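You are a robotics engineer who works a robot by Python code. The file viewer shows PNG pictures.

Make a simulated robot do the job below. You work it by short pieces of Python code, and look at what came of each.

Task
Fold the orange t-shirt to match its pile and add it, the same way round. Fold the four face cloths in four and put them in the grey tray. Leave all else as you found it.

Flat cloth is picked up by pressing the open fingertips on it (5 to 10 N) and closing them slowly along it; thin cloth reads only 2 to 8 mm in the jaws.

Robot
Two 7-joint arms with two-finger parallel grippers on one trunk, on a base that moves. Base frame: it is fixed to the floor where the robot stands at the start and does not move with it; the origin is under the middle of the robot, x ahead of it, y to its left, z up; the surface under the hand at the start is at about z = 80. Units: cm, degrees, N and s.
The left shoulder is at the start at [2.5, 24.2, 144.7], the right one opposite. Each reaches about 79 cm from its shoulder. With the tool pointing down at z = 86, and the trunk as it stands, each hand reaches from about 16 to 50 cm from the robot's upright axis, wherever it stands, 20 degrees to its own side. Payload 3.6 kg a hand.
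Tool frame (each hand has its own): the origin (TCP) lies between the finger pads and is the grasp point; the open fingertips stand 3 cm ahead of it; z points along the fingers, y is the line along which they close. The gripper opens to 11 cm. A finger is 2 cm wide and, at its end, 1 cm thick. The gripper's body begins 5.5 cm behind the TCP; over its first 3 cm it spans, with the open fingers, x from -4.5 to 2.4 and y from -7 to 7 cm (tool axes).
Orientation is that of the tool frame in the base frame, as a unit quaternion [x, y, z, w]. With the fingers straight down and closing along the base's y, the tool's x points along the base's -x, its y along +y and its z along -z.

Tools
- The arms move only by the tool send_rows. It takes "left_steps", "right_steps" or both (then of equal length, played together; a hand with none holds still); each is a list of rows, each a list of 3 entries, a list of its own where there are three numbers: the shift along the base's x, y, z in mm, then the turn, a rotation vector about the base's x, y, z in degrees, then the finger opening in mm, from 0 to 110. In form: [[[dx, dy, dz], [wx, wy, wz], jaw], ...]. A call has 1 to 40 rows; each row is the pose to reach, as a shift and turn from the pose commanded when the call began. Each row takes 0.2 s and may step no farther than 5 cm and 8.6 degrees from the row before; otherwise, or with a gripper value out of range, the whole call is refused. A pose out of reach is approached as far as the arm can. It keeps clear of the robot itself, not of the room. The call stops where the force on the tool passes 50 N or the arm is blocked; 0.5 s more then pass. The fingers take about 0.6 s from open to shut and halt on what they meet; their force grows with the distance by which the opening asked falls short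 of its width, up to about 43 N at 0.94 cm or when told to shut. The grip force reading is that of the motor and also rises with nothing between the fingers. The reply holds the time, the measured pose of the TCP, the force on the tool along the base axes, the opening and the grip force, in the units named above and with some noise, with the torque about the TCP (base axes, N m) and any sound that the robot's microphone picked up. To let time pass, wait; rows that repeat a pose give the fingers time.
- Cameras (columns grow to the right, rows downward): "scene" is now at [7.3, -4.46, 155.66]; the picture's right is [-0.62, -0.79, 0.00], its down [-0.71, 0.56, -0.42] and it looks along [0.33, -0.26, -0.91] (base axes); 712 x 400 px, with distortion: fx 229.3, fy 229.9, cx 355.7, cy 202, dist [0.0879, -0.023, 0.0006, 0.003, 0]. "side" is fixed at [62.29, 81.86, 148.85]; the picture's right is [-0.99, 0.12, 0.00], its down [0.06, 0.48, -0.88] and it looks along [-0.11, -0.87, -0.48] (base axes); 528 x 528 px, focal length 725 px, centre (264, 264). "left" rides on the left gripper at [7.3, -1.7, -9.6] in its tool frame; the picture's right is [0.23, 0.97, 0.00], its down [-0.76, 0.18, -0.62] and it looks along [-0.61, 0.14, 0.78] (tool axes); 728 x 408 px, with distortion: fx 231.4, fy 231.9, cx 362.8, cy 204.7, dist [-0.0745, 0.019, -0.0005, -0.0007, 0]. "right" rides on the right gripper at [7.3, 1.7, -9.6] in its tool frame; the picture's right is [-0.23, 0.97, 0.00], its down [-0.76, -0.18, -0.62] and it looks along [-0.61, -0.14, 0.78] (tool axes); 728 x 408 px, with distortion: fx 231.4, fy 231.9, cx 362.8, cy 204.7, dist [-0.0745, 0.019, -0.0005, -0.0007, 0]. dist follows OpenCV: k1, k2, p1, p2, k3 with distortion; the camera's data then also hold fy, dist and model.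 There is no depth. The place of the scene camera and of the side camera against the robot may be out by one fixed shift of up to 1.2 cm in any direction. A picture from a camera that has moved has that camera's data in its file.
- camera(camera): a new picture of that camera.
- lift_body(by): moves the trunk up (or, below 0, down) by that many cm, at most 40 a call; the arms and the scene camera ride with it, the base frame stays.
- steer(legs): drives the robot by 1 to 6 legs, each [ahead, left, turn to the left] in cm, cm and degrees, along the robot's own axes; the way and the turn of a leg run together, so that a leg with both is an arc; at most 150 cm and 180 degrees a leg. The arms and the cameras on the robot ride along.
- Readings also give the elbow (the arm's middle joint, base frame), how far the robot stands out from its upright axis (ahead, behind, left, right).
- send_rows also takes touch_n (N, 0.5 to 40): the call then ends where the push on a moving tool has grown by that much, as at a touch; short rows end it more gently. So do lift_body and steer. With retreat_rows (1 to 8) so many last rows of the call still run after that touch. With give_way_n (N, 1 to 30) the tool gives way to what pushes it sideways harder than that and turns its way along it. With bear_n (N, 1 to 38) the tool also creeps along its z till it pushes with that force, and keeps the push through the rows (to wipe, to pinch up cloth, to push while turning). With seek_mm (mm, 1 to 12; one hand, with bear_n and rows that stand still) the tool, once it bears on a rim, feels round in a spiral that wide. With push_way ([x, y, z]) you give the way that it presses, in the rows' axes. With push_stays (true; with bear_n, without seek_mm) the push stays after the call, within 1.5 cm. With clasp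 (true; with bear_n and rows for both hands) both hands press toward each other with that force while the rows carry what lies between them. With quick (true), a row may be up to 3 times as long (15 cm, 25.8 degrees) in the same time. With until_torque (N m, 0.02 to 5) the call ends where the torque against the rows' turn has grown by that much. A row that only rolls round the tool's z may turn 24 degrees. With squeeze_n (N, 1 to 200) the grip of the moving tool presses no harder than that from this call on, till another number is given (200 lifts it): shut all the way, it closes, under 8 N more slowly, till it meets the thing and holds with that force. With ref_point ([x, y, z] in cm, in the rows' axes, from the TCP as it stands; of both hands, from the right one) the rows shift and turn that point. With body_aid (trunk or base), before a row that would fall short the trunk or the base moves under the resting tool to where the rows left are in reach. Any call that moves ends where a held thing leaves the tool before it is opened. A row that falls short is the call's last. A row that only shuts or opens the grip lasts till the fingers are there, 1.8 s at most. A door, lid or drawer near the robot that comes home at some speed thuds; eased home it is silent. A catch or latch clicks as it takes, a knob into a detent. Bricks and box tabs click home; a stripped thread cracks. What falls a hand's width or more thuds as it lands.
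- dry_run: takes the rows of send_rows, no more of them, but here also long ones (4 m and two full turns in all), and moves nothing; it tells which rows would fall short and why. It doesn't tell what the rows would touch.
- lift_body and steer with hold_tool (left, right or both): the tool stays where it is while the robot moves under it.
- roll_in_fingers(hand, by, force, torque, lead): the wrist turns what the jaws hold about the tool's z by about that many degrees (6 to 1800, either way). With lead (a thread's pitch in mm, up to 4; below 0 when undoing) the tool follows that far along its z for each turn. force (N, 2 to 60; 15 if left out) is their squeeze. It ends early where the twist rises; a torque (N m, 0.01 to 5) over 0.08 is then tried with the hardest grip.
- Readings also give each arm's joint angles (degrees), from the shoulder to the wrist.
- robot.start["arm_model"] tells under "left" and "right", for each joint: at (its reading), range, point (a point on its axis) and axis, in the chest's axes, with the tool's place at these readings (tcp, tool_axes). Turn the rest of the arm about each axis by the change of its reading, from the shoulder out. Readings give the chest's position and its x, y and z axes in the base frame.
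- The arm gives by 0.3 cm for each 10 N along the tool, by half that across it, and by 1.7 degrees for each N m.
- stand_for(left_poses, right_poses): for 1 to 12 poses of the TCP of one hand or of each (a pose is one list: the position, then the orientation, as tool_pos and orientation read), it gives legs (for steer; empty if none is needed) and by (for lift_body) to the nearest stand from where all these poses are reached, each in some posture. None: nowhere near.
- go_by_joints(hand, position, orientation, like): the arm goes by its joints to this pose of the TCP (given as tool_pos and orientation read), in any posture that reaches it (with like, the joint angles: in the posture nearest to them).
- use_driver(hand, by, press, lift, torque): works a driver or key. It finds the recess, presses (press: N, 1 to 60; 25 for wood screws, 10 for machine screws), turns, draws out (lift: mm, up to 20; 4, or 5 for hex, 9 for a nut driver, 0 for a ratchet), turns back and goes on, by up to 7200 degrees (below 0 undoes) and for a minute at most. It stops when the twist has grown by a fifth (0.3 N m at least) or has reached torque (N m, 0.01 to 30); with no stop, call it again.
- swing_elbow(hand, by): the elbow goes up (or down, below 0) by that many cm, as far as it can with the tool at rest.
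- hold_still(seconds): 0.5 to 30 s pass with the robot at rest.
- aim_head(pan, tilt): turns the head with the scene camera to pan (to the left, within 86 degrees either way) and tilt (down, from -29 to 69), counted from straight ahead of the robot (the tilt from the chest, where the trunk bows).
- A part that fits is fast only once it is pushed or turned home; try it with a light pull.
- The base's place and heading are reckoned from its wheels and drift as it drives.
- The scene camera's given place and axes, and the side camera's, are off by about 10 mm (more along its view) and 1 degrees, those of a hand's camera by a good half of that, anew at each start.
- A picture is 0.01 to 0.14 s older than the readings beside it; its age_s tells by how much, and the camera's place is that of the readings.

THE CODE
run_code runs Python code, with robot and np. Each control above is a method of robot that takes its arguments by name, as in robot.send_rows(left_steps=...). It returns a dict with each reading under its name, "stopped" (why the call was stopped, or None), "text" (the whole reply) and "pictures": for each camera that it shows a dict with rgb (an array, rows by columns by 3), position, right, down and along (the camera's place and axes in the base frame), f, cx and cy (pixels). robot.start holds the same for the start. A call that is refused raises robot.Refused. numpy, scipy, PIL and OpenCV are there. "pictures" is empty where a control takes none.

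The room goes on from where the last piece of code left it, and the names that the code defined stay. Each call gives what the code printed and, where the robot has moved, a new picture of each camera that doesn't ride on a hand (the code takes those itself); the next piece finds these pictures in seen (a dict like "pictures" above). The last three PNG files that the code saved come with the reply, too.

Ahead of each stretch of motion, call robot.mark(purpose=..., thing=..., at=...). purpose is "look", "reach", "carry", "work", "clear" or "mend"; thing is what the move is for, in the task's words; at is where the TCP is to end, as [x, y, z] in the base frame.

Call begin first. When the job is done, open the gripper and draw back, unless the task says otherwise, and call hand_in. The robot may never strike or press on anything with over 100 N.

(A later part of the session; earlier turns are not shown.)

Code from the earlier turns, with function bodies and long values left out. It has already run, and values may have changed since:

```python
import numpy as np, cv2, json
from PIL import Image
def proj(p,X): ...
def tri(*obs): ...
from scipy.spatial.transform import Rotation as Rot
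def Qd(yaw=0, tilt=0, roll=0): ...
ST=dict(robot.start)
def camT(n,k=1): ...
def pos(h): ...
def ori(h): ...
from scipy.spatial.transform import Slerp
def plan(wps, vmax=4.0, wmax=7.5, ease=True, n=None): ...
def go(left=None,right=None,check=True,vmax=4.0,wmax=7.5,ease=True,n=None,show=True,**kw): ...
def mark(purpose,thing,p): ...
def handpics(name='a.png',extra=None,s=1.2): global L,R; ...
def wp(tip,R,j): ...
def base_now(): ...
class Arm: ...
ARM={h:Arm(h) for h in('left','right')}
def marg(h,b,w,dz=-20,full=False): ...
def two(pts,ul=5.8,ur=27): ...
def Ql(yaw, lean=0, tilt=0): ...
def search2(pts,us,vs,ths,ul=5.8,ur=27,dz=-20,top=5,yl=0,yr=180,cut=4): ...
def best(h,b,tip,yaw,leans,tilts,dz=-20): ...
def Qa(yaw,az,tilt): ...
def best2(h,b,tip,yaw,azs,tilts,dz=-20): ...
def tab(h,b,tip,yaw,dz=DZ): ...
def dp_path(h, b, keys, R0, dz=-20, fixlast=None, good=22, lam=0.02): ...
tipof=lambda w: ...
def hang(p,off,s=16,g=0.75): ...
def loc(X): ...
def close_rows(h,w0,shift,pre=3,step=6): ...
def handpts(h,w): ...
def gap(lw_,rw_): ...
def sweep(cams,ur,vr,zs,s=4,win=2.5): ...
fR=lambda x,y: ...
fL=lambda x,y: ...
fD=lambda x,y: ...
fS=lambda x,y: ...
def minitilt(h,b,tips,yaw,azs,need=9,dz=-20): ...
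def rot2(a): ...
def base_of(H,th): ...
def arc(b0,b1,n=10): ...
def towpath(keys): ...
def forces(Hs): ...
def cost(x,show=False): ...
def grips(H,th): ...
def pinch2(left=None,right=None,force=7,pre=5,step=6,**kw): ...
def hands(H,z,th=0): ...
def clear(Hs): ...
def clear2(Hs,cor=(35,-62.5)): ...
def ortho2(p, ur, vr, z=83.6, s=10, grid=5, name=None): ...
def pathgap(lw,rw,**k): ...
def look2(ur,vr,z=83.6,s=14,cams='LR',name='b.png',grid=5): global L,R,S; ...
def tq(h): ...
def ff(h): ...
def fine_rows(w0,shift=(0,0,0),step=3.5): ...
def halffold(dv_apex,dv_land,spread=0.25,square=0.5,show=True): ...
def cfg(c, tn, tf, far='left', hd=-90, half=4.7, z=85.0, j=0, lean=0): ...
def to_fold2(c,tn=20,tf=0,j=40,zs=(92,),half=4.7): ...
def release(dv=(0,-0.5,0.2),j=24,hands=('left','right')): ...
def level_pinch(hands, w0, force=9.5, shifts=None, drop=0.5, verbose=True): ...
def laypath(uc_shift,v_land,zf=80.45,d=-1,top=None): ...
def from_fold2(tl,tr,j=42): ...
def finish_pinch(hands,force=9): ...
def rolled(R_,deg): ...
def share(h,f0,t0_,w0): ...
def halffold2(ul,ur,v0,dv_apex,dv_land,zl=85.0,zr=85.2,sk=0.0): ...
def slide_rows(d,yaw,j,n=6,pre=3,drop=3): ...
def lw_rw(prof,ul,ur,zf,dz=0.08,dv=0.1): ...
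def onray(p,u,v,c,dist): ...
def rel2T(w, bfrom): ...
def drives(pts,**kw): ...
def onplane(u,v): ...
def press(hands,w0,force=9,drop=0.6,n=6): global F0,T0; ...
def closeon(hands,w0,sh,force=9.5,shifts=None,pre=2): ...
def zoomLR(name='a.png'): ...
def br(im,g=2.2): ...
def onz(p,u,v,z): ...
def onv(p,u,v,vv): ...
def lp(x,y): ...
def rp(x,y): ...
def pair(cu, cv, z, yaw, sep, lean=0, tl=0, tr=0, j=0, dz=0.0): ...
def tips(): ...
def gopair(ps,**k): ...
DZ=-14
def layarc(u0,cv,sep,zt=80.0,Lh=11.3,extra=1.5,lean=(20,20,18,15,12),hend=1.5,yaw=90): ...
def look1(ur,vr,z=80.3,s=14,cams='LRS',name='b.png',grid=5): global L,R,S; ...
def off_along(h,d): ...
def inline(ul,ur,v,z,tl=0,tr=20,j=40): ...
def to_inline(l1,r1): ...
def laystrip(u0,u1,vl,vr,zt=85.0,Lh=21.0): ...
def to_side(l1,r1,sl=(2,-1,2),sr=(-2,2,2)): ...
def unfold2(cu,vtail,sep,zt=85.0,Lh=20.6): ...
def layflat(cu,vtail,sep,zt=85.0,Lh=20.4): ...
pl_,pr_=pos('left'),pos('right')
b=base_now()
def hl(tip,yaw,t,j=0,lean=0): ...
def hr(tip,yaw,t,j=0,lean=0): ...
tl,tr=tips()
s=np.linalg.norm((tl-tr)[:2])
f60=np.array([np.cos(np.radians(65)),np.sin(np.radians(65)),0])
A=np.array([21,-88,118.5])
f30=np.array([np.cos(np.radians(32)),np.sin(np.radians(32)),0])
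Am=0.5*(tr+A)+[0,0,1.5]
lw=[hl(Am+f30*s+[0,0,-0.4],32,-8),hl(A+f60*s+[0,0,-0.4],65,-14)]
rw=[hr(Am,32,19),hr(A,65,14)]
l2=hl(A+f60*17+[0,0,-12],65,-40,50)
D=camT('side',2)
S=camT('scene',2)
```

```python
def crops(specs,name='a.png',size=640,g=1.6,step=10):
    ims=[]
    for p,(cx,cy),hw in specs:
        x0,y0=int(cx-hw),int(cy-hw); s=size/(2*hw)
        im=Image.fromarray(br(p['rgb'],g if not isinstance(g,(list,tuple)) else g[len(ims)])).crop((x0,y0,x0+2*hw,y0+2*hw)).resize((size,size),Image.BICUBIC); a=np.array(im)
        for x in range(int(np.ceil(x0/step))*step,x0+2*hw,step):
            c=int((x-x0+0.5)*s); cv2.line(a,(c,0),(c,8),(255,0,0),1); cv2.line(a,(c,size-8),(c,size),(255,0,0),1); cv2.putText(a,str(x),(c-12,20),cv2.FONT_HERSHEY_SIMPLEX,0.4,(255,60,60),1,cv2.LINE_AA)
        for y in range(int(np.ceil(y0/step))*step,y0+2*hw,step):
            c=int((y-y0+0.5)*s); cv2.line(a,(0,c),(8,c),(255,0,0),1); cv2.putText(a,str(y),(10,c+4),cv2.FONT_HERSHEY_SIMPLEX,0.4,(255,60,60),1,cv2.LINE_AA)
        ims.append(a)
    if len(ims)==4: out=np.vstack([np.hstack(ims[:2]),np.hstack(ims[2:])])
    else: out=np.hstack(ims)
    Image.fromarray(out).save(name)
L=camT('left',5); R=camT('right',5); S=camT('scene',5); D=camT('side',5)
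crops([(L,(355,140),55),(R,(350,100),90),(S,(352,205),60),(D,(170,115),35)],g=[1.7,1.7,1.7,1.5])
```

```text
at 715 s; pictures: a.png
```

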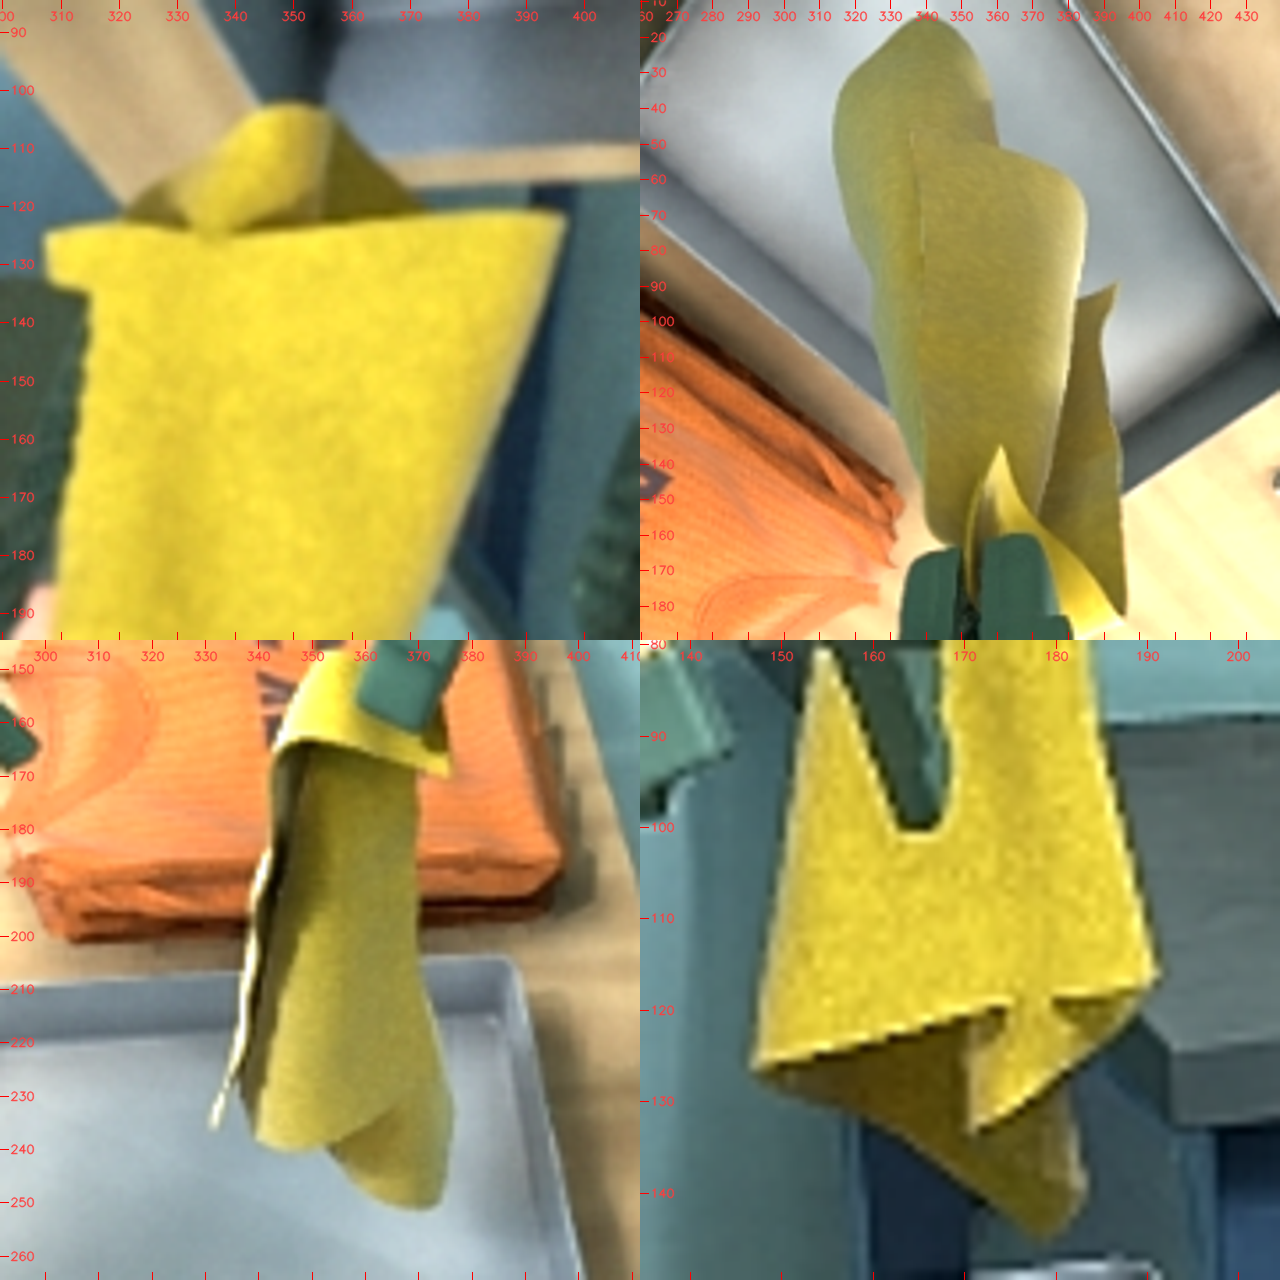

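```python
print('B',tri((L,307.5,124.5),(R,393.5,89.5),(S,331.7,236)))
print('B LR',tri((L,307.5,124.5),(R,393.5,89.5)),'LS',tri((L,307.5,124.5),(S,331.7,236)),'DS',tri((D,191,116),(S,331.7,236)))
print('far end',tri((L,397,122),(D,146.5,127)))
print('next fold',tri((S,340,238),(R,384,64)),tri((S,340,238),(D,171,133)))
print('Dcorner',tri((S,368,231),(R,336,47)))
print('C',tri((S,372,251),(R,340,14)))
Bc=tri((L,307.5,124.5),(R,393.5,89.5),(S,331.7,236))[0]
for uv in [(389.5,105),(395,140),(396,180)]: print(uv,[np.round(onv(R,*uv,vv),1) for vv in (Bc[1]-1,Bc[1])])
for uv in [(336,222),(339,195),(343,180),(343,167)]: print(uv,[np.round(onz(S,*uv,zz),1) for zz in (100,105,110,115)])
```

```text
B (array([ 18.88345802, -81.32362067,  98.75459772]), [0.3146688087714165, 0.15376025848159247, 0.22016768255349772])
B LR (array([ 18.7728977 , -81.30693136,  98.64104861]), [0.21180305375620873, 0.21180305375620984]) LS (array([ 18.86003793, -81.22468259,  98.83952667]), [0.25340563511062303, 0.25340563511062275]) DS (array([ 18.24277538, -81.40944469,  99.87439009]), [0.23316717818111737, 0.23316717818111446])
far end (array([ 28.27838325, -80.35226623,  98.97191886]), [0.28331698819794754, 0.2833169881979333])
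next fold (array([ 18.7604594 , -83.70975996,  97.35411206]), [0.8180805090380981, 0.818080509038104]) (array([ 21.39888637, -83.26331731,  95.42155655]), [0.8833387775203532, 0.8833387775203386])
Dcorner (array([ 22.04751871, -89.46387122,  95.66937816]), [0.034177509843739594, 0.03417750984373518])
C (array([ 20.28755103, -90.70961883,  88.84456908]), [0.01567306585911931, 0.015673065859100922])
(389.5, 105) [array([ 19.7, -82.3, 103.1]), array([ 20.1, -81.3, 101.3])]
(395, 140) [array([ 20.1, -82.3, 109.7]), array([ 20.5, -81.3, 108.3])]
(396, 180) [array([ 20.9, -82.3, 114.9]), array([ 21.3, -81.3, 113.9])]
(336, 222) [array([ 21.8, -82.3, 100. ]), array([ 18.6, -82.7, 105. ]), array([ 15.4, -83.1, 110. ]), array([ 12.1, -83.5, 115. ])]
(339, 195) [array([ 29.4, -82.8, 100. ]), array([ 25.3, -83.1, 105. ]), array([ 21.2, -83.5, 110. ]), array([ 17. , -83.8, 115. ])]
(343, 180) [array([ 34.3, -83.7, 100. ]), array([ 29.6, -83.9, 105. ]), array([ 24.9, -84.1, 110. ]), array([ 20.1, -84.4, 115. ])]
(343, 167) [array([ 38.9, -83.7, 100. ]), array([ 33.7, -83.9, 105. ]), array([ 28.4, -84.1, 110. ]), array([ 23.2, -84.3, 115. ])]
at 715 s; pictures: none, as the robot has not moved
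```

```python
A=tips()[1]; rot=Rot.from_euler('z',-65,degrees=True)
Bp=A+rot.apply(Bc-A); print(A,Bp)
yawL=115+6; fL=np.array([np.cos(np.radians(yawL)),np.sin(np.radians(yawL)),0]); nL=np.array([fL[1],-fL[0],0])
l1=hl(Bp+fL*5+[0,0,3.4]+nL*0.5,yawL,-70,32); r1=hr(A,0,14)
print(marg('left',base_now(),l1,DZ),marg('right',base_now(),r1,DZ),pathgap([l1],[r1]))
mark('mend','yellow lens cloth: take its next corner',l1[0])
go(left=[l1],right=[r1],wmax=6,show=False)
robot.hold_still(seconds=0.6)
L=camT('left',4); R=camT('right',4); S=camT('scene',4); D=camT('side',4)
crops([(L,(360,150),80),(R,(350,100),90),(S,(345,205),60),(D,(160,110),45)],g=[1.7,1.7,1.7,1.5])
for n,p in (('L',L),('R',R),('S',S),('D',D)): print(n,np.round(proj(p,Bp),1))
```

```text
[ 21.01224386 -88.00107031 118.4899843 ] [ 26.1644047  -83.24972297  98.75459772]
25.160597962614474 34.53725348983744 16.2
L [358.7 102.5]
R [394.   90.3]
S [341.  209.3]
D [152.  122.6]
at 720 s; pictures: scene, side, a.png
```

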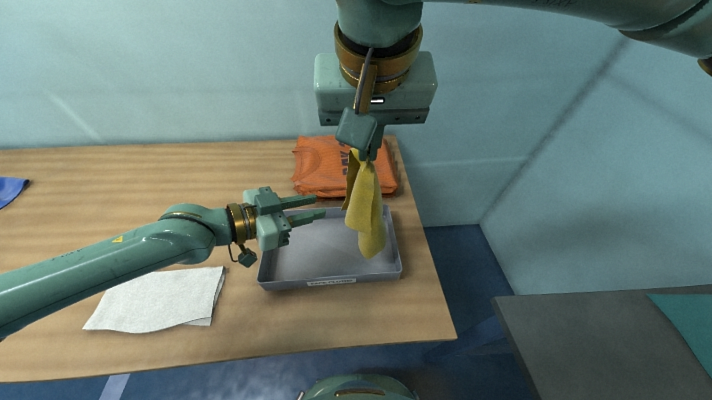

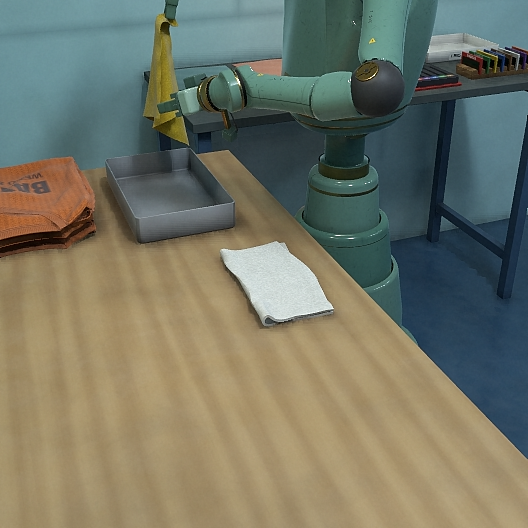

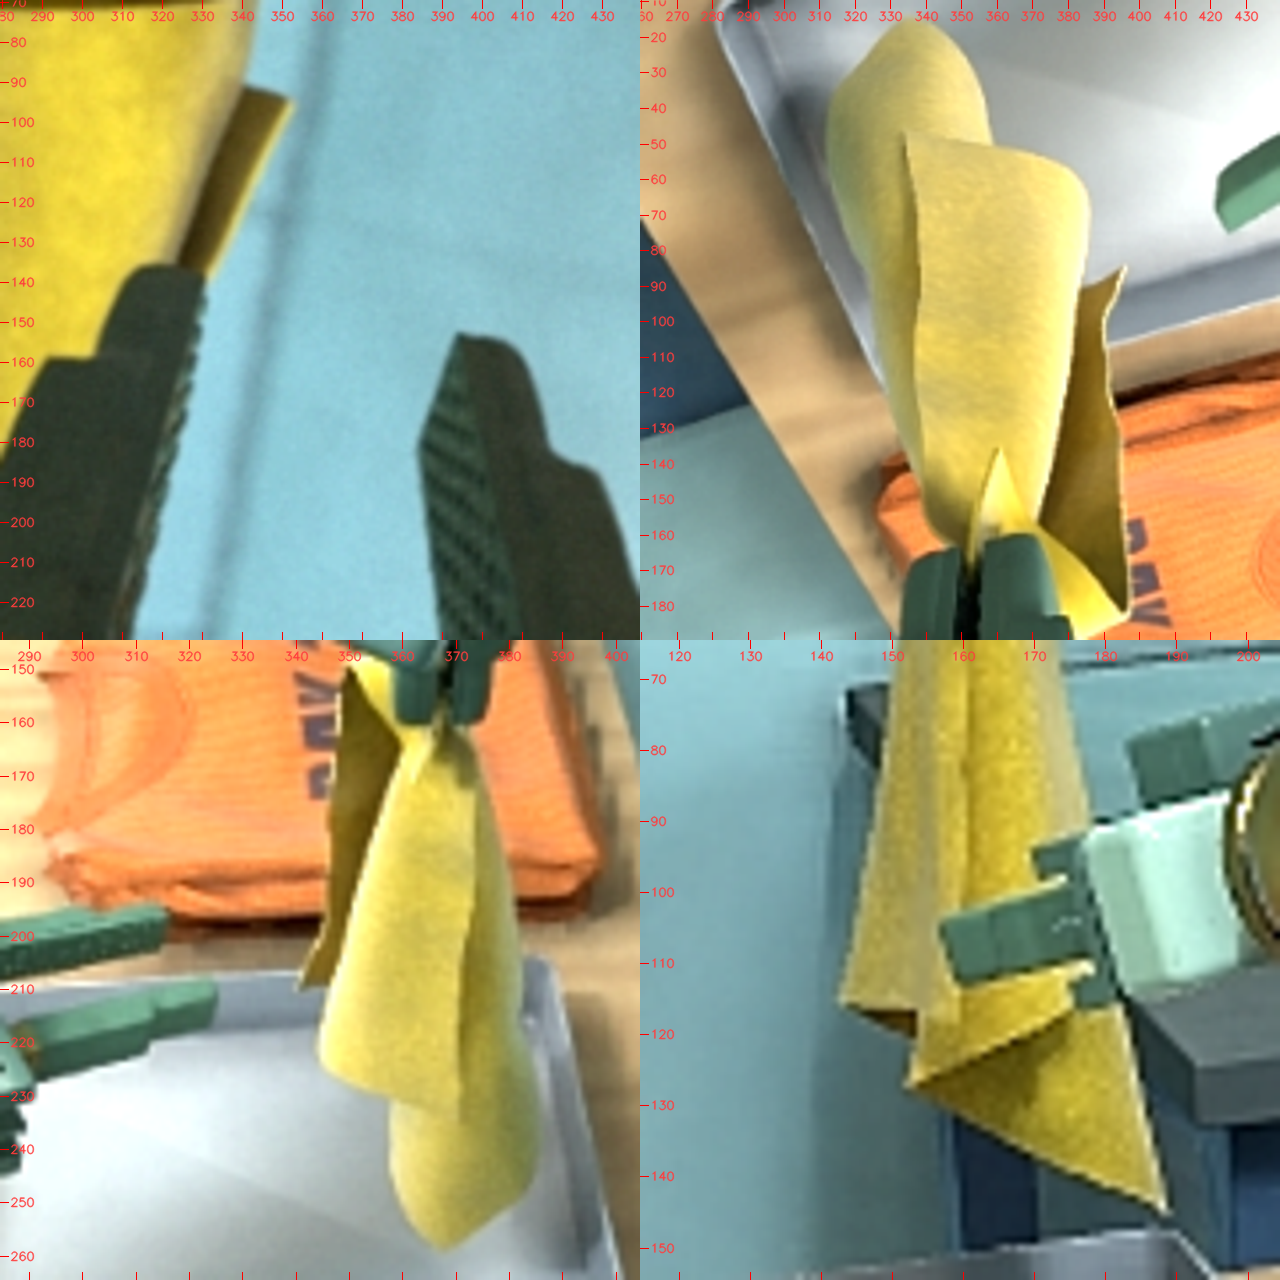

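```python
def intool(h,X): return np.round(ori(h).inv().apply(np.array(X)-pos(h)),2)
Bc,e=tri((L,353,94.5),(R,396,85),(S,340.7,210.5)); print(Bc,e,intool('left',Bc))
X,e=tri((L,353,94.5),(R,396,85)); print(X,e,intool('left',X))
X,e=tri((L,353,94.5),(S,340.7,210.5)); print(X,e,intool('left',X))
# edge 2-3 cm higher
best=min(((tri((L,353-(353-331)*f,94.5+(138-94.5)*f),(R,390.5,100))[1][0],f) for f in np.linspace(0,1,41))); f=best[1]
X,e=tri((L,353-(353-331)*f,94.5+(138-94.5)*f),(R,390.5,100)); print(f,X,e,intool('left',X))
X,e=tri((S,344,221),(R,386,66)); print('next fold',X,e,intool('left',X))
X,e=tri((S,344,221),(D,152,127)); print('next fold',X,e,intool('left',X))
# own fingertips in the left picture for a check
for s_ in (-1,1): print(np.round(proj(L,pos('left')+ori('left').apply([1,s_*1.6,3])),1))
```

```text
[ 25.67241612 -83.07351713  98.51197014] [0.23386317160060344, 0.19838241099634268, 0.2745766698213316] [ 1.83 -0.81  8.57]
[ 25.51987137 -82.93958271  98.45313116] [0.14007834046094883, 0.14007834046093362] [ 1.95 -0.88  8.41]
[ 25.77691415 -83.26099218  98.46156865] [0.21155503237880083, 0.21155503237879564] [ 1.8  -0.82  8.79]
1.0 [ 25.36228398 -84.26791153 101.81789015] [0.3458211295374533, 0.3458211295374568] [-1.57 -1.69  8.25]
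next fold [ 22.65325913 -83.93229815  99.13735708] [0.060872376233619185, 0.06087237623361609] [ 1.51 -3.85  7.59]
next fold [ 25.20160132 -84.21512051  96.86464103] [0.9583056426725706, 0.9583056426725566] [ 3.12 -1.81  9.83]
[334.6 137.1]
[392.8 150.1]
at 720 s; pictures: none, as the robot has not moved
```

```python
Rl=ori('left'); p1=pos('left')+Rl.apply([0.4,-1.0,3.5]); p2=pos('left')+Rl.apply([0.5,-1.05,7.9])
mark('mend','yellow lens cloth: take its next corner',p2)
go(left=[(p1,Rl,32),(p2,Rl,30)],vmax=2.5,show=False)
L0=camT('left')
go(left=[(p2+Rl.apply([0,-0.3,0]),Rl,0)],n=4,ease=False,show=False)
print(ST['left_grip_width'],ST['left_grip_force'])
L=camT('left',2); R=camT('right',2); S=camT('scene',2)
crops([(L0,(360,170),80),(L,(360,170),80),(R,(370,100),90),(S,(345,205),60)],g=1.7)
```

```text
0.18 27.6
at 726 s; pictures: scene, side, a.png
```

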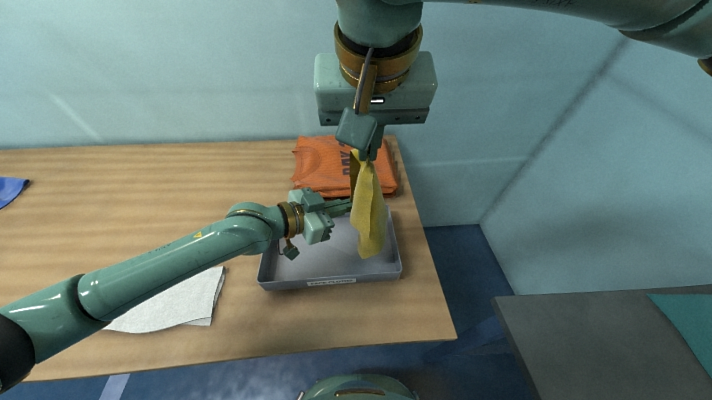

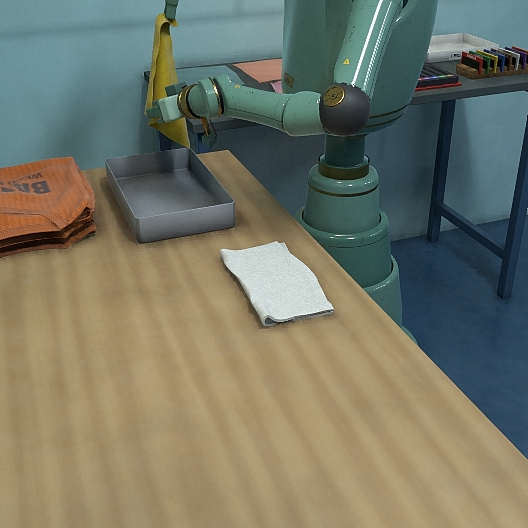

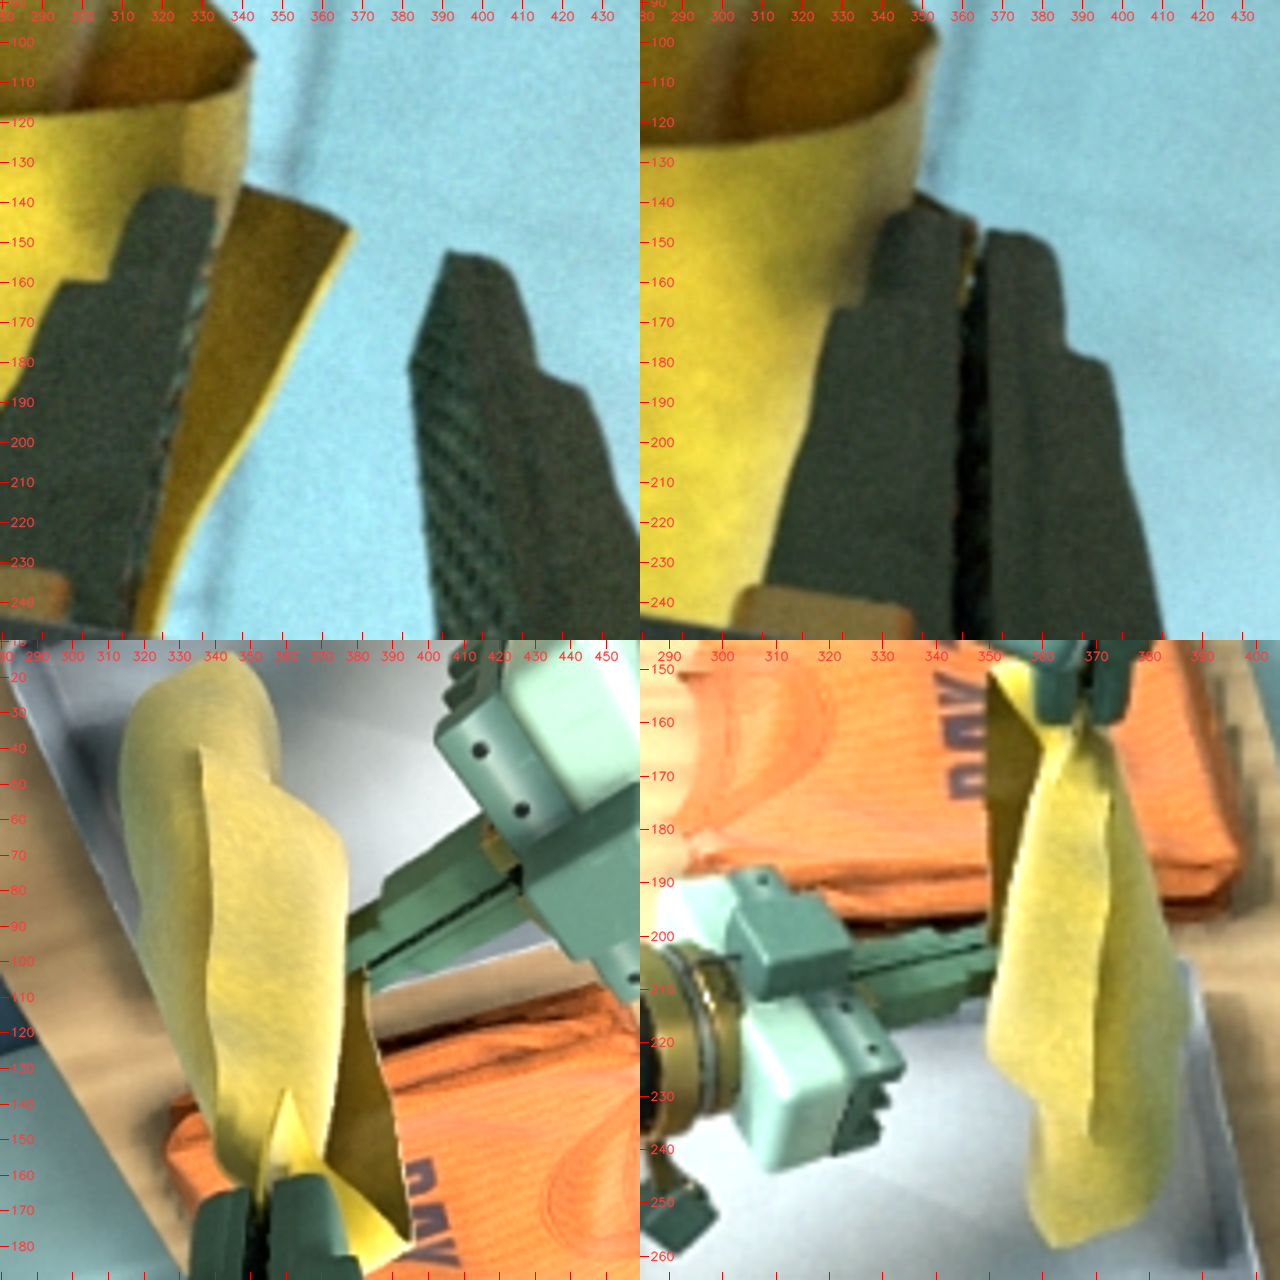

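```python
print(ARM['right'].dq[0],ARM['right'].dq[-1])
res=[]
for bu,bv in ((-21,-94),(-21,-98),(-21,-100),(-24,-102),(-27,-101)):
  for hd in (-90,-80,-70,-60):
    for tr_ in (0,15,30):
      for tl_ in (0,15):
        m=[]
        for u,h in ((-13,23),(-3,14),(9.5,1.5)):
            m.append(marg('right',(bu,bv,hd),hr([u,-123.5,85+h],-90,tr_),-14)); m.append(marg('left',(bu,bv,hd),hl([u,-145,85+h],-90,tl_),-14))
        res.append((round(min(m)),bu,bv,hd,tr_,tl_,[round(x) for x in m]))
for x in sorted(res,reverse=True)[:12]: print(x)
```

```text
60.29060261096741 24.198492890266298
(8, -21, -98, -60, 0, 15, [9, 11, 19, 24, 8, 21])
(7, -21, -100, -60, 0, 15, [7, 13, 16, 27, 7, 28])
(5, -21, -100, -60, 0, 0, [7, 5, 16, 18, 7, 9])
(4, -21, -94, -60, 15, 15, [8, 4, 9, 17, 7, 7])
(4, -21, -94, -60, 0, 15, [12, 4, 24, 17, 10, 7])
(4, -21, -98, -60, 15, 15, [6, 11, 5, 24, 4, 21])
(3, -21, -94, -60, 30, 15, [5, 4, 11, 17, 3, 7])
(0, -21, -98, -60, 15, 0, [6, 0, 5, 14, 4, 1])
(0, -21, -98, -60, 0, 0, [9, 0, 19, 14, 8, 1])
(-1, -21, -98, -80, 0, 15, [14, 37, 12, 43, -1, 52])
(-1, -21, -98, -80, 0, 0, [14, 32, 12, 46, -1, 33])
(-1, -21, -100, -60, 15, 15, [-1, 13, 11, 27, 3, 28])
at 726 s; pictures: none, as the robot has not moved
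```

```python
res=[]
for dz in (-14,):
 for bu,bv in ((-21,-96),(-21,-99)):
  for hd in (-85,-75,-68):
    for tr_ in (0,10):
      for ry in (0,25):
        m=[]
        for u,h,lr,ll in ((-13,23,0,0),(-3,14,10,-10),(7,1.5,20,-25)):
            m.append(marg('right',(bu,bv,hd),hr([u,-123.5,85+h],-90+ry,tr_,0,lr),dz)); m.append(marg('left',(bu,bv,hd),hl([u,-145,85+h],-90,15,0,ll),dz))
        res.append((round(min(m)),dz,bu,bv,hd,tr_,ry,[round(x) for x in m]))
for x in sorted(res,reverse=True)[:10]: print(x)
print(hr([0,0,0],-90,0,0,20)[1].apply([0,0,1]))
```

```text
(17, -14, -21, -96, -68, 0, 25, [17, 19, 32, 37, 20, 18])
(17, -14, -21, -96, -68, 0, 0, [17, 19, 22, 37, 20, 18])
(14, -14, -21, -96, -75, 10, 25, [15, 29, 25, 48, 14, 24])
(13, -14, -21, -96, -75, 0, 0, [23, 29, 24, 48, 13, 24])
(12, -14, -21, -96, -75, 0, 25, [22, 29, 25, 48, 12, 24])
(12, -14, -21, -99, -68, 0, 0, [12, 22, 16, 42, 19, 24])
(11, -14, -21, -96, -68, 10, 25, [11, 19, 29, 37, 21, 18])
(11, -14, -21, -96, -75, 10, 0, [15, 29, 13, 48, 11, 24])
(11, -14, -21, -99, -75, 0, 25, [11, 31, 23, 46, 11, 28])
(11, -14, -21, -99, -75, 0, 0, [11, 31, 19, 46, 12, 28])
[ 3.42020143e-01  8.32667268e-17 -9.39692621e-01]
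at 726 s; pictures: none, as the robot has not moved
```

```python
B2=(-21,-96,-70); tl,tr=tips(); print(np.linalg.norm(tl-tr))
rE=rel2T(hr([-13,-124.5,112],-90,4),B2); lE=rel2T(hl([-13,-145.7,112],-90,14),B2); tE=tipof(rE); print(tE,tipof(lE))
def dirv(az,el): return np.array([np.cos(np.radians(az))*np.cos(np.radians(el)),np.sin(np.radians(az))*np.cos(np.radians(el)),np.sin(np.radians(el))])
a1=tr+0.3*(tE-tr); a2=tr+0.65*(tE-tr)
lw=[hl(a1+19.5*dirv(62,-45),78,-42),hl(a2+20*dirv(25,-15),30,-10),lE]; rw=[hr(a1,8,12),hr(a2,5,8),rE]
pl=plan({'left':lw,'right':rw},wmax=6.5); print(len(pl['left']),pathgap(lw,rw),np.round([np.linalg.norm(tipof(a)-tipof(c)) for a,c in zip(pl['left'],pl['right'])],1))
mark('mend','yellow lens cloth: spread it by two corners',lE[0])
go(left=lw,right=rw,wmax=6.5)
handpics(); D=camT('side',2); Image.fromarray(D['rgb'][0:260,40:300]).resize((780,780),Image.LANCZOS).save('b.png')
```

```text
20.5060055984825
[  9.47745965 -88.32784514 112.        ] [ 29.36070506 -95.68288095 112.        ]
28 3.5 [20.4 20.2 20.  20.  20.  20.  20.  19.8 19.5 19.2 18.9 18.7 18.7 18.8
 19.1 19.5 19.8 20.  20.  19.9 19.8 19.8 19.9 20.  20.3 20.6 21.  21.2]
t 732.2 stopped None
  left T [ 28.7  -95.48 115.01] F [0.3, -0.2, -0.4] w 0.18 g 28.1 elb [ 15.5 -66.4 131.3] q [93.8, -2.4, -85.4, 75.2, 110.5, -105.0, -89.4]
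  right T [  9.27 -88.25 115.03] F [0.2, 0.0, -0.2] w 0.28 g 5.9 elb [  14.5 -115.9  136. ] q [103.3, 15.4, -91.9, 125.1, 128.9, -106.2, 162.8]
  base [24.93, -82.33, 14.1] [-20.  -85.9] chest [27.27, -81.76, 130.91] [0.969, 0.2393, -0.0608] out [56.0, 31.0, 30.0, 36.0]
   {"left joints allow a turn about the tool's z of": [90.0, -300.0], "right joints allow a turn about the tool's z of": [70.0, -360.0]}
at 734 s; pictures: scene, side, a.png, b.png
```

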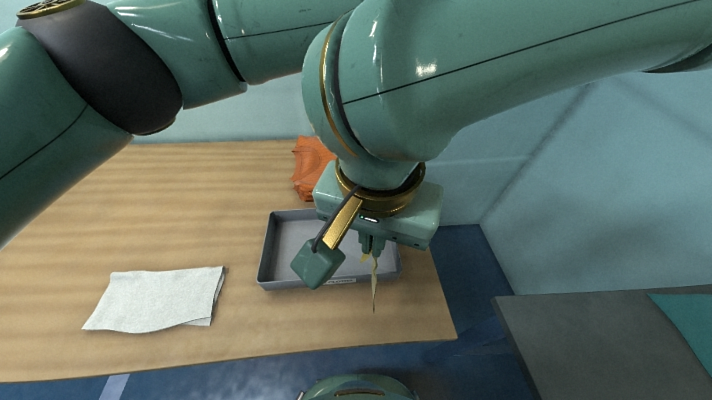

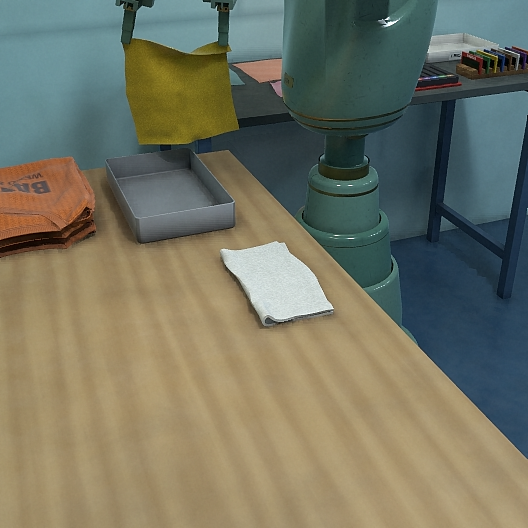

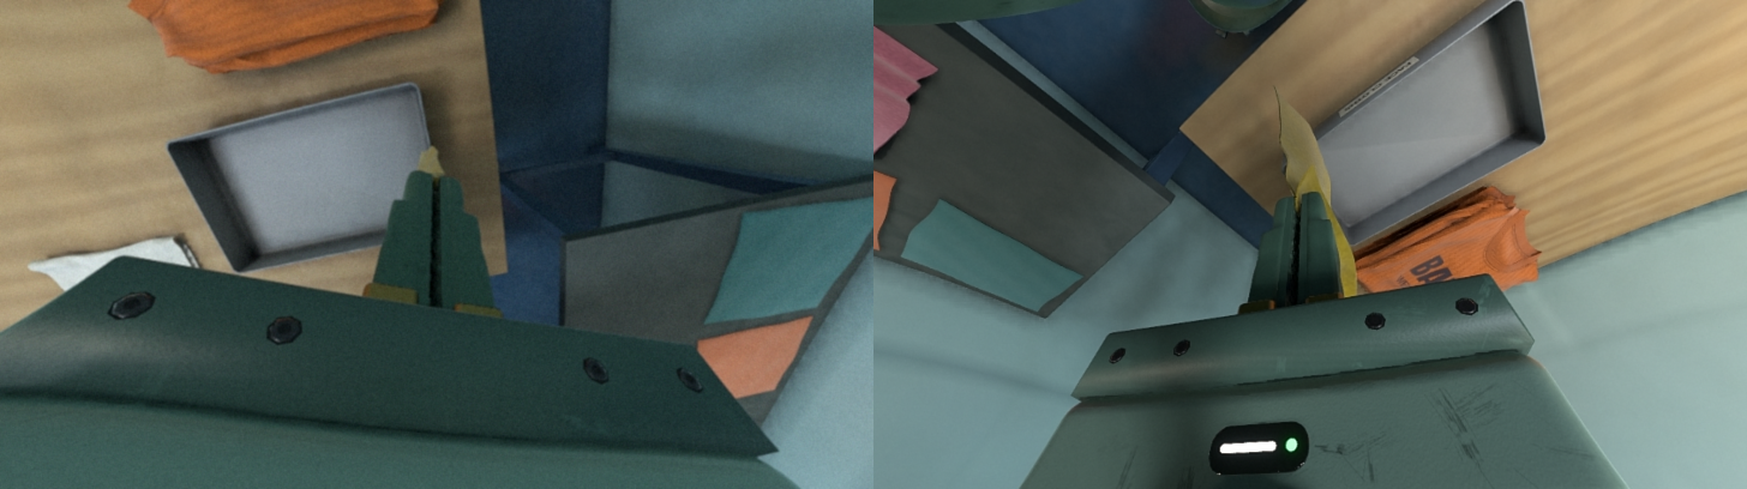

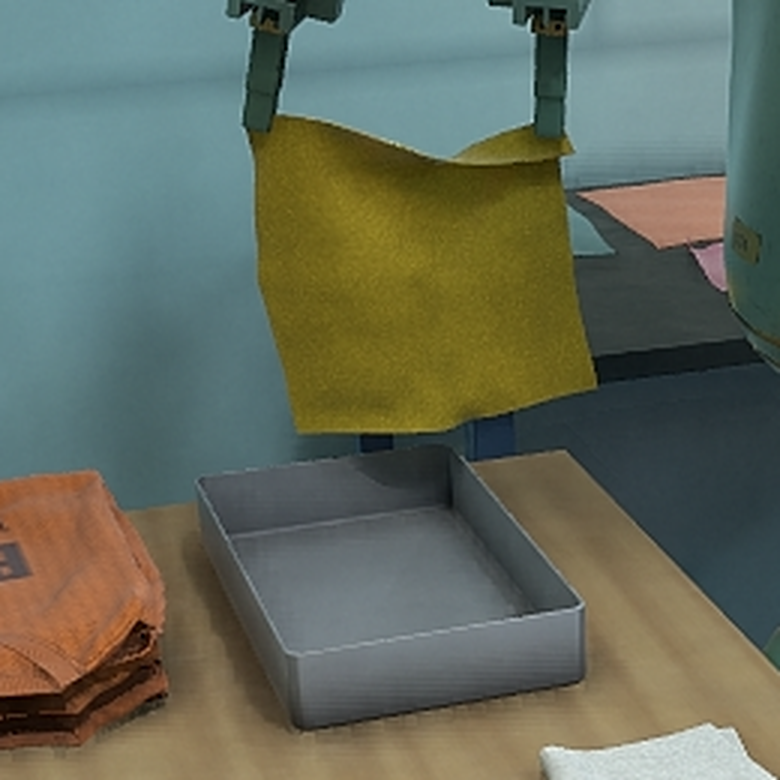

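```python
mark('mend','yellow lens cloth: carry it back to its place',[-13,-124.5,115])
drives([(-22,-91,-35),(-21.7,-96,-70)])
look2((-30,20),(-160,-112),z=85.2,s=10,cams='LRS'); handpics()
print(tips())
```

```text
[[ -0.4  -5.5 -34.7]
 [  4.2  -2.8 -35. ]]
t 737.8 stopped None
  left T [ -13.47 -144.65  114.97] F [0.0, -0.1, -0.5] w 0.18 g 28.0 elb [   9.2 -122.1  131.2] q [93.8, -2.3, -85.4, 75.3, 110.5, -104.9, -89.4]
  right T [ -13.49 -123.95  114.98] F [0.3, -0.1, -0.5] w 0.28 g 5.7 elb [ -37.7 -138.5  136. ] q [103.2, 15.5, -91.9, 125.0, 128.8, -106.2, 162.8]
  base [26.2, -92.22, -55.9] [-21.3 -95.8] chest [27.2, -94.14, 130.93] [0.5625, -0.8246, -0.0608] out [56.0, 33.0, 30.0, 36.0]
(array([ -13.48622969, -145.3759467 ,  112.05964843]), array([ -13.48441224, -124.1512794 ,  111.98645781]))
at 741 s; pictures: scene, side, b.png, a.png
```

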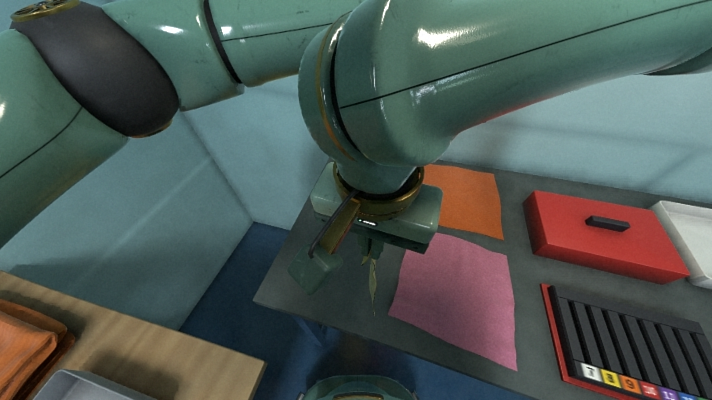

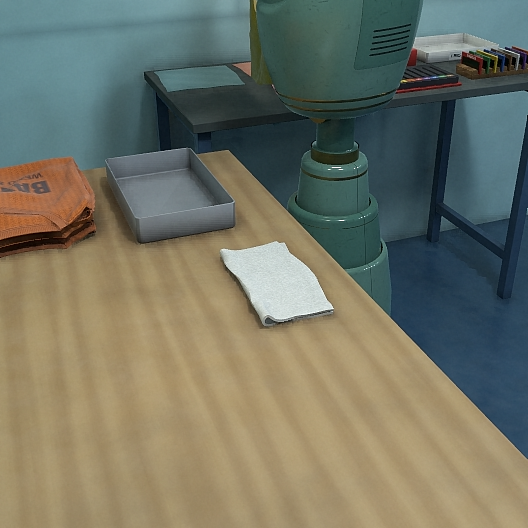

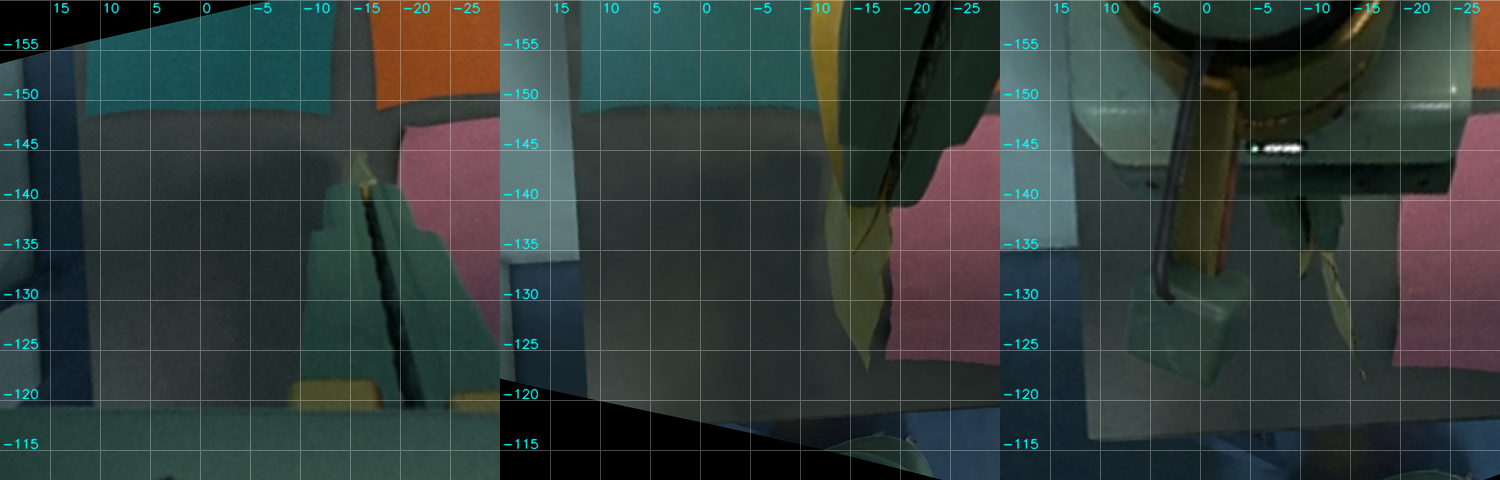

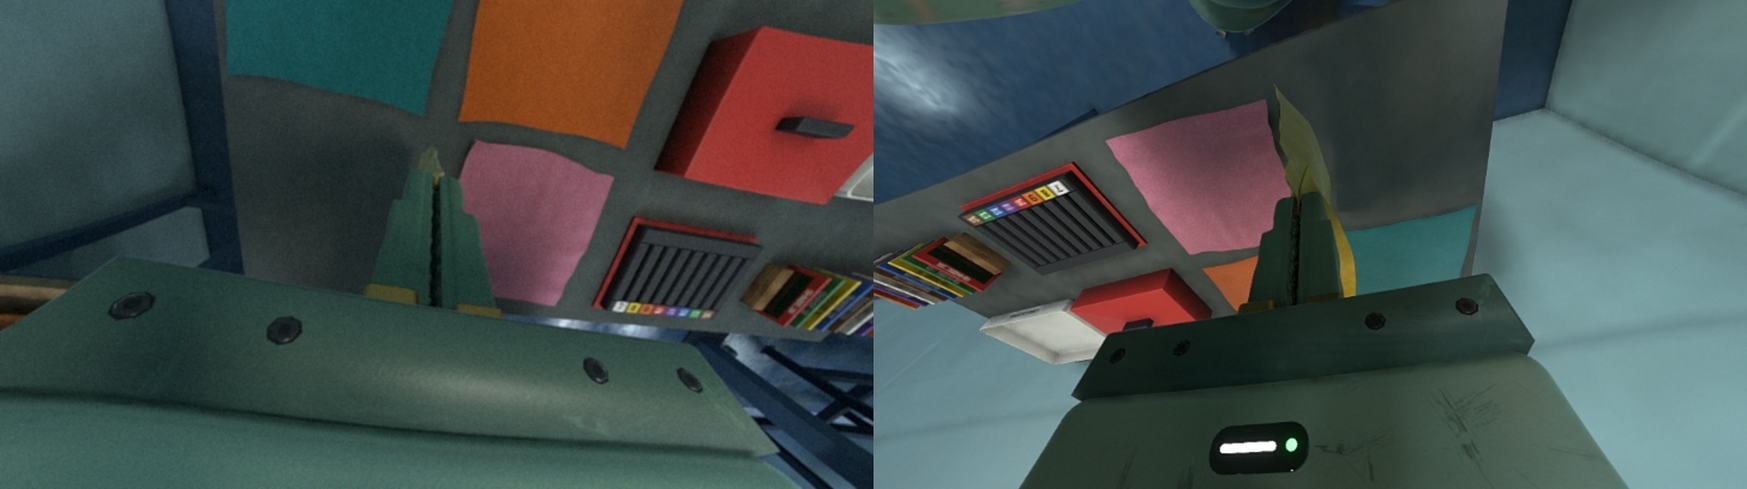

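```python
lw=[];rw=[]
for f,g,lr,ll in ((0,None,0,0),(0.17,0.95,2,-5),(0.4,0.78,6,-12),(0.63,0.54,10,-20),(0.84,0.27,15,-27),(1.0,0,18,-30)):
    hR=22.0 if g is None else max(21*g,1.5); hL=23.6 if g is None else max(22.6*g,1.4)
    rw.append(hr([-14.3+21.0*f,-123.1,85+hR],-90,2,0,lr)); lw.append(hl([-14.3+22.3*f,-145.2,85+hL],-90,14,0,ll))
print([round(marg('right',base_now(),w,DZ)) for w in rw],[round(marg('left',base_now(),w,DZ)) for w in lw])
mark('mend','yellow lens cloth: lay it flat in its place',lw[-1][0])
go(left=lw,right=rw,vmax=3.2)
look2((-25,15),(-155,-115),z=85.2,s=12,cams='LRS'); handpics()
```

```text
[16, 22, 21, 21, 21, 16] [20, 28, 39, 41, 28, 13]
t 744.5 stopped None
  left T [   9.41 -144.4    88.95] F [-0.5, -0.1, -0.5] w 0.18 g 27.6 elb [  18.7 -112.2  113.8] q [56.6, 19.8, -64.6, 48.7, 108.3, -71.3, -163.1]
  right T [   5.76 -122.94   89.35] F [-0.1, -0.9, -0.4] w 0.28 g 6.2 elb [ -27.4 -129.4  114. ] q [60.6, -8.2, -98.7, 76.3, 71.0, -75.4, 134.0]
  base [26.2, -92.21, -55.9] [-21.3 -95.8] chest [27.16, -94.1, 131.0] [0.563, -0.8243, -0.0601] out [66.0, 33.0, 40.0, 30.0]
   {"left joints allow a turn about the tool's z of": [10.0, -350.0], "right joints allow a turn about the tool's z of": [40.0, -310.0]}
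at 745 s; pictures: scene, side, b.png, a.png
```

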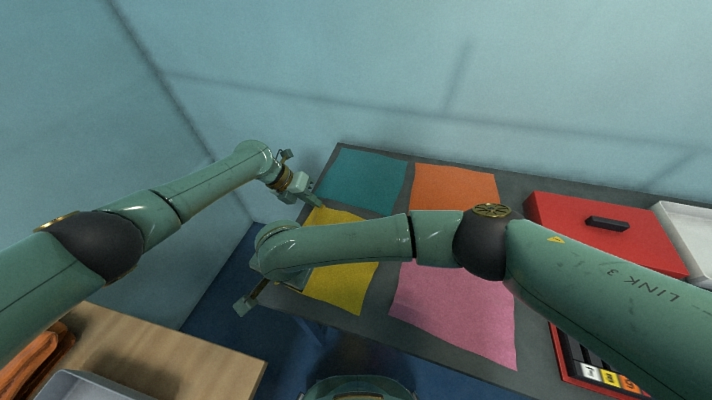

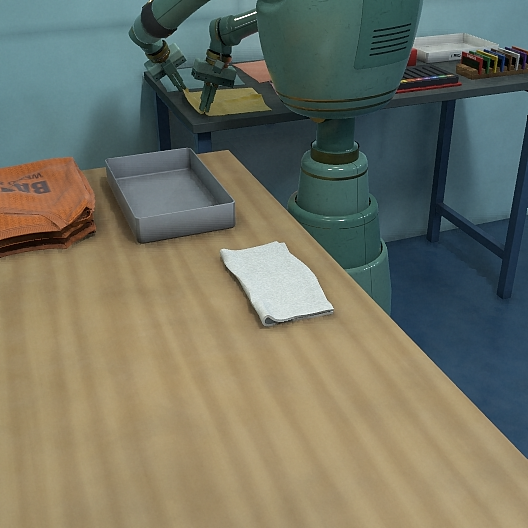

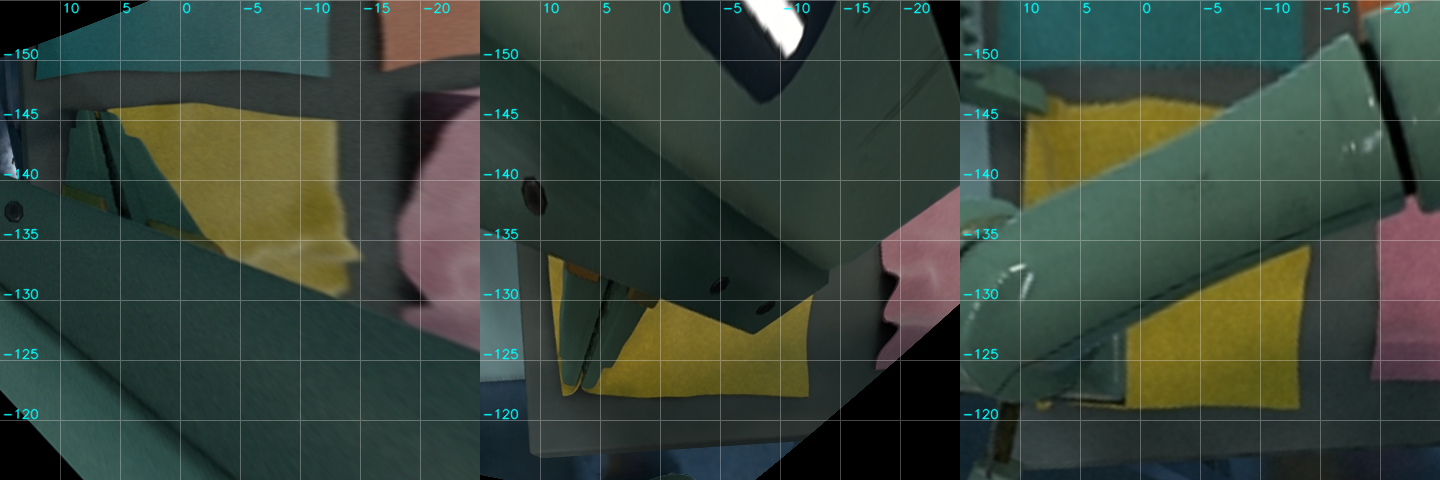

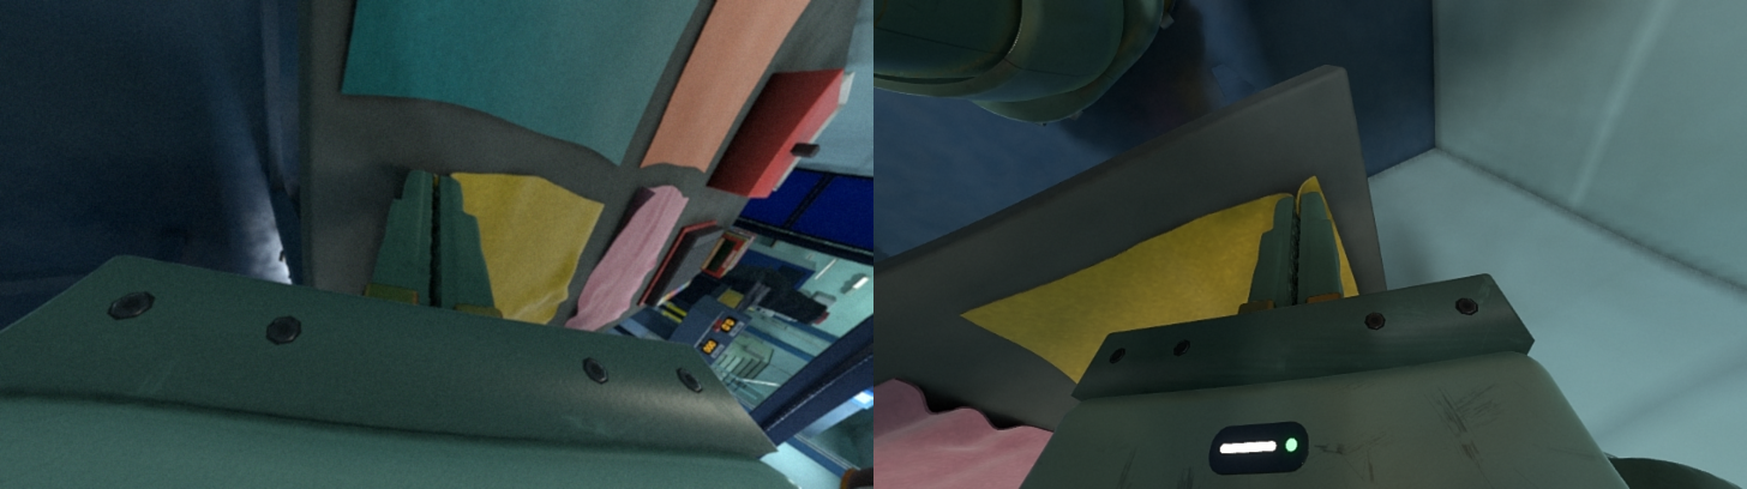

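```python
mark('clear','yellow lens cloth',pos('left')+[0,0,8])
go(left=[(pos('left')+[0.3,0,0.1],ori('left'),26)],right=[(pos('right')+[0.2,0,0.1],ori('right'),24)],n=3,ease=False,show=False)
B3=(-23.5,-40,0)
l1=rel2T(wp([20,-40,94],Qd(0,-2,180),40),B3); r1=rel2T(wp([9.5,-40,94.3],Qd(0,24,0),40),B3)
print(np.round(l1[0],1),np.round(r1[0],1),marg('left',base_now(),l1,DZ),marg('right',base_now(),r1,DZ))
lw=[(off_along('left',3.5)+[0.5,0,0.8],ori('left'),30),(0.5*(pos('left')+l1[0])+[3,-2,3],Slerp([0,1],Rot.concatenate([ori('left'),l1[1]]))(0.5),36),l1]
rw=[(off_along('right',3.5)+[0.5,0,0.5],ori('right'),28),(0.5*(pos('right')+r1[0])+[-1,0,2.5],Slerp([0,1],Rot.concatenate([ori('right'),r1[1]]))(0.5),36),r1]
print(pathgap(lw,rw))
go(left=lw,right=rw)
look2((-48,15),(-155,-115),z=85.2,s=9,cams='LRS'); handpics()
```

```text
[  -6.6 -136.9   97. ] [ -10.5 -125.7   97. ] 32.91366568842966 23.900322141863626
6.0
t 747.8 stopped None
  left T [  -6.52 -136.88   96.95] F [0.1, -0.4, -0.1] w 3.77 g 0.0 elb [  15.  -118.4  120.8] q [74.8, 9.8, -92.4, 82.0, 104.9, -99.3, -76.4]
  right T [ -10.46 -125.8    97.02] F [-0.3, -0.2, -0.2] w 4.07 g 0.0 elb [ -34.6 -136.7  121.5] q [77.8, 8.8, -110.6, 119.0, 78.0, -108.2, 152.9]
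  base [26.2, -92.21, -55.9] [-21.3 -95.8] chest [27.17, -94.09, 130.98] [0.563, -0.8243, -0.0602] out [54.0, 33.0, 33.0, 33.0]
   {"left joints allow a turn about the tool's z of": [100.0, -280.0], "right joints allow a turn about the tool's z of": [20.0, -340.0]}
at 748 s; pictures: scene, side, b.png, a.png
```

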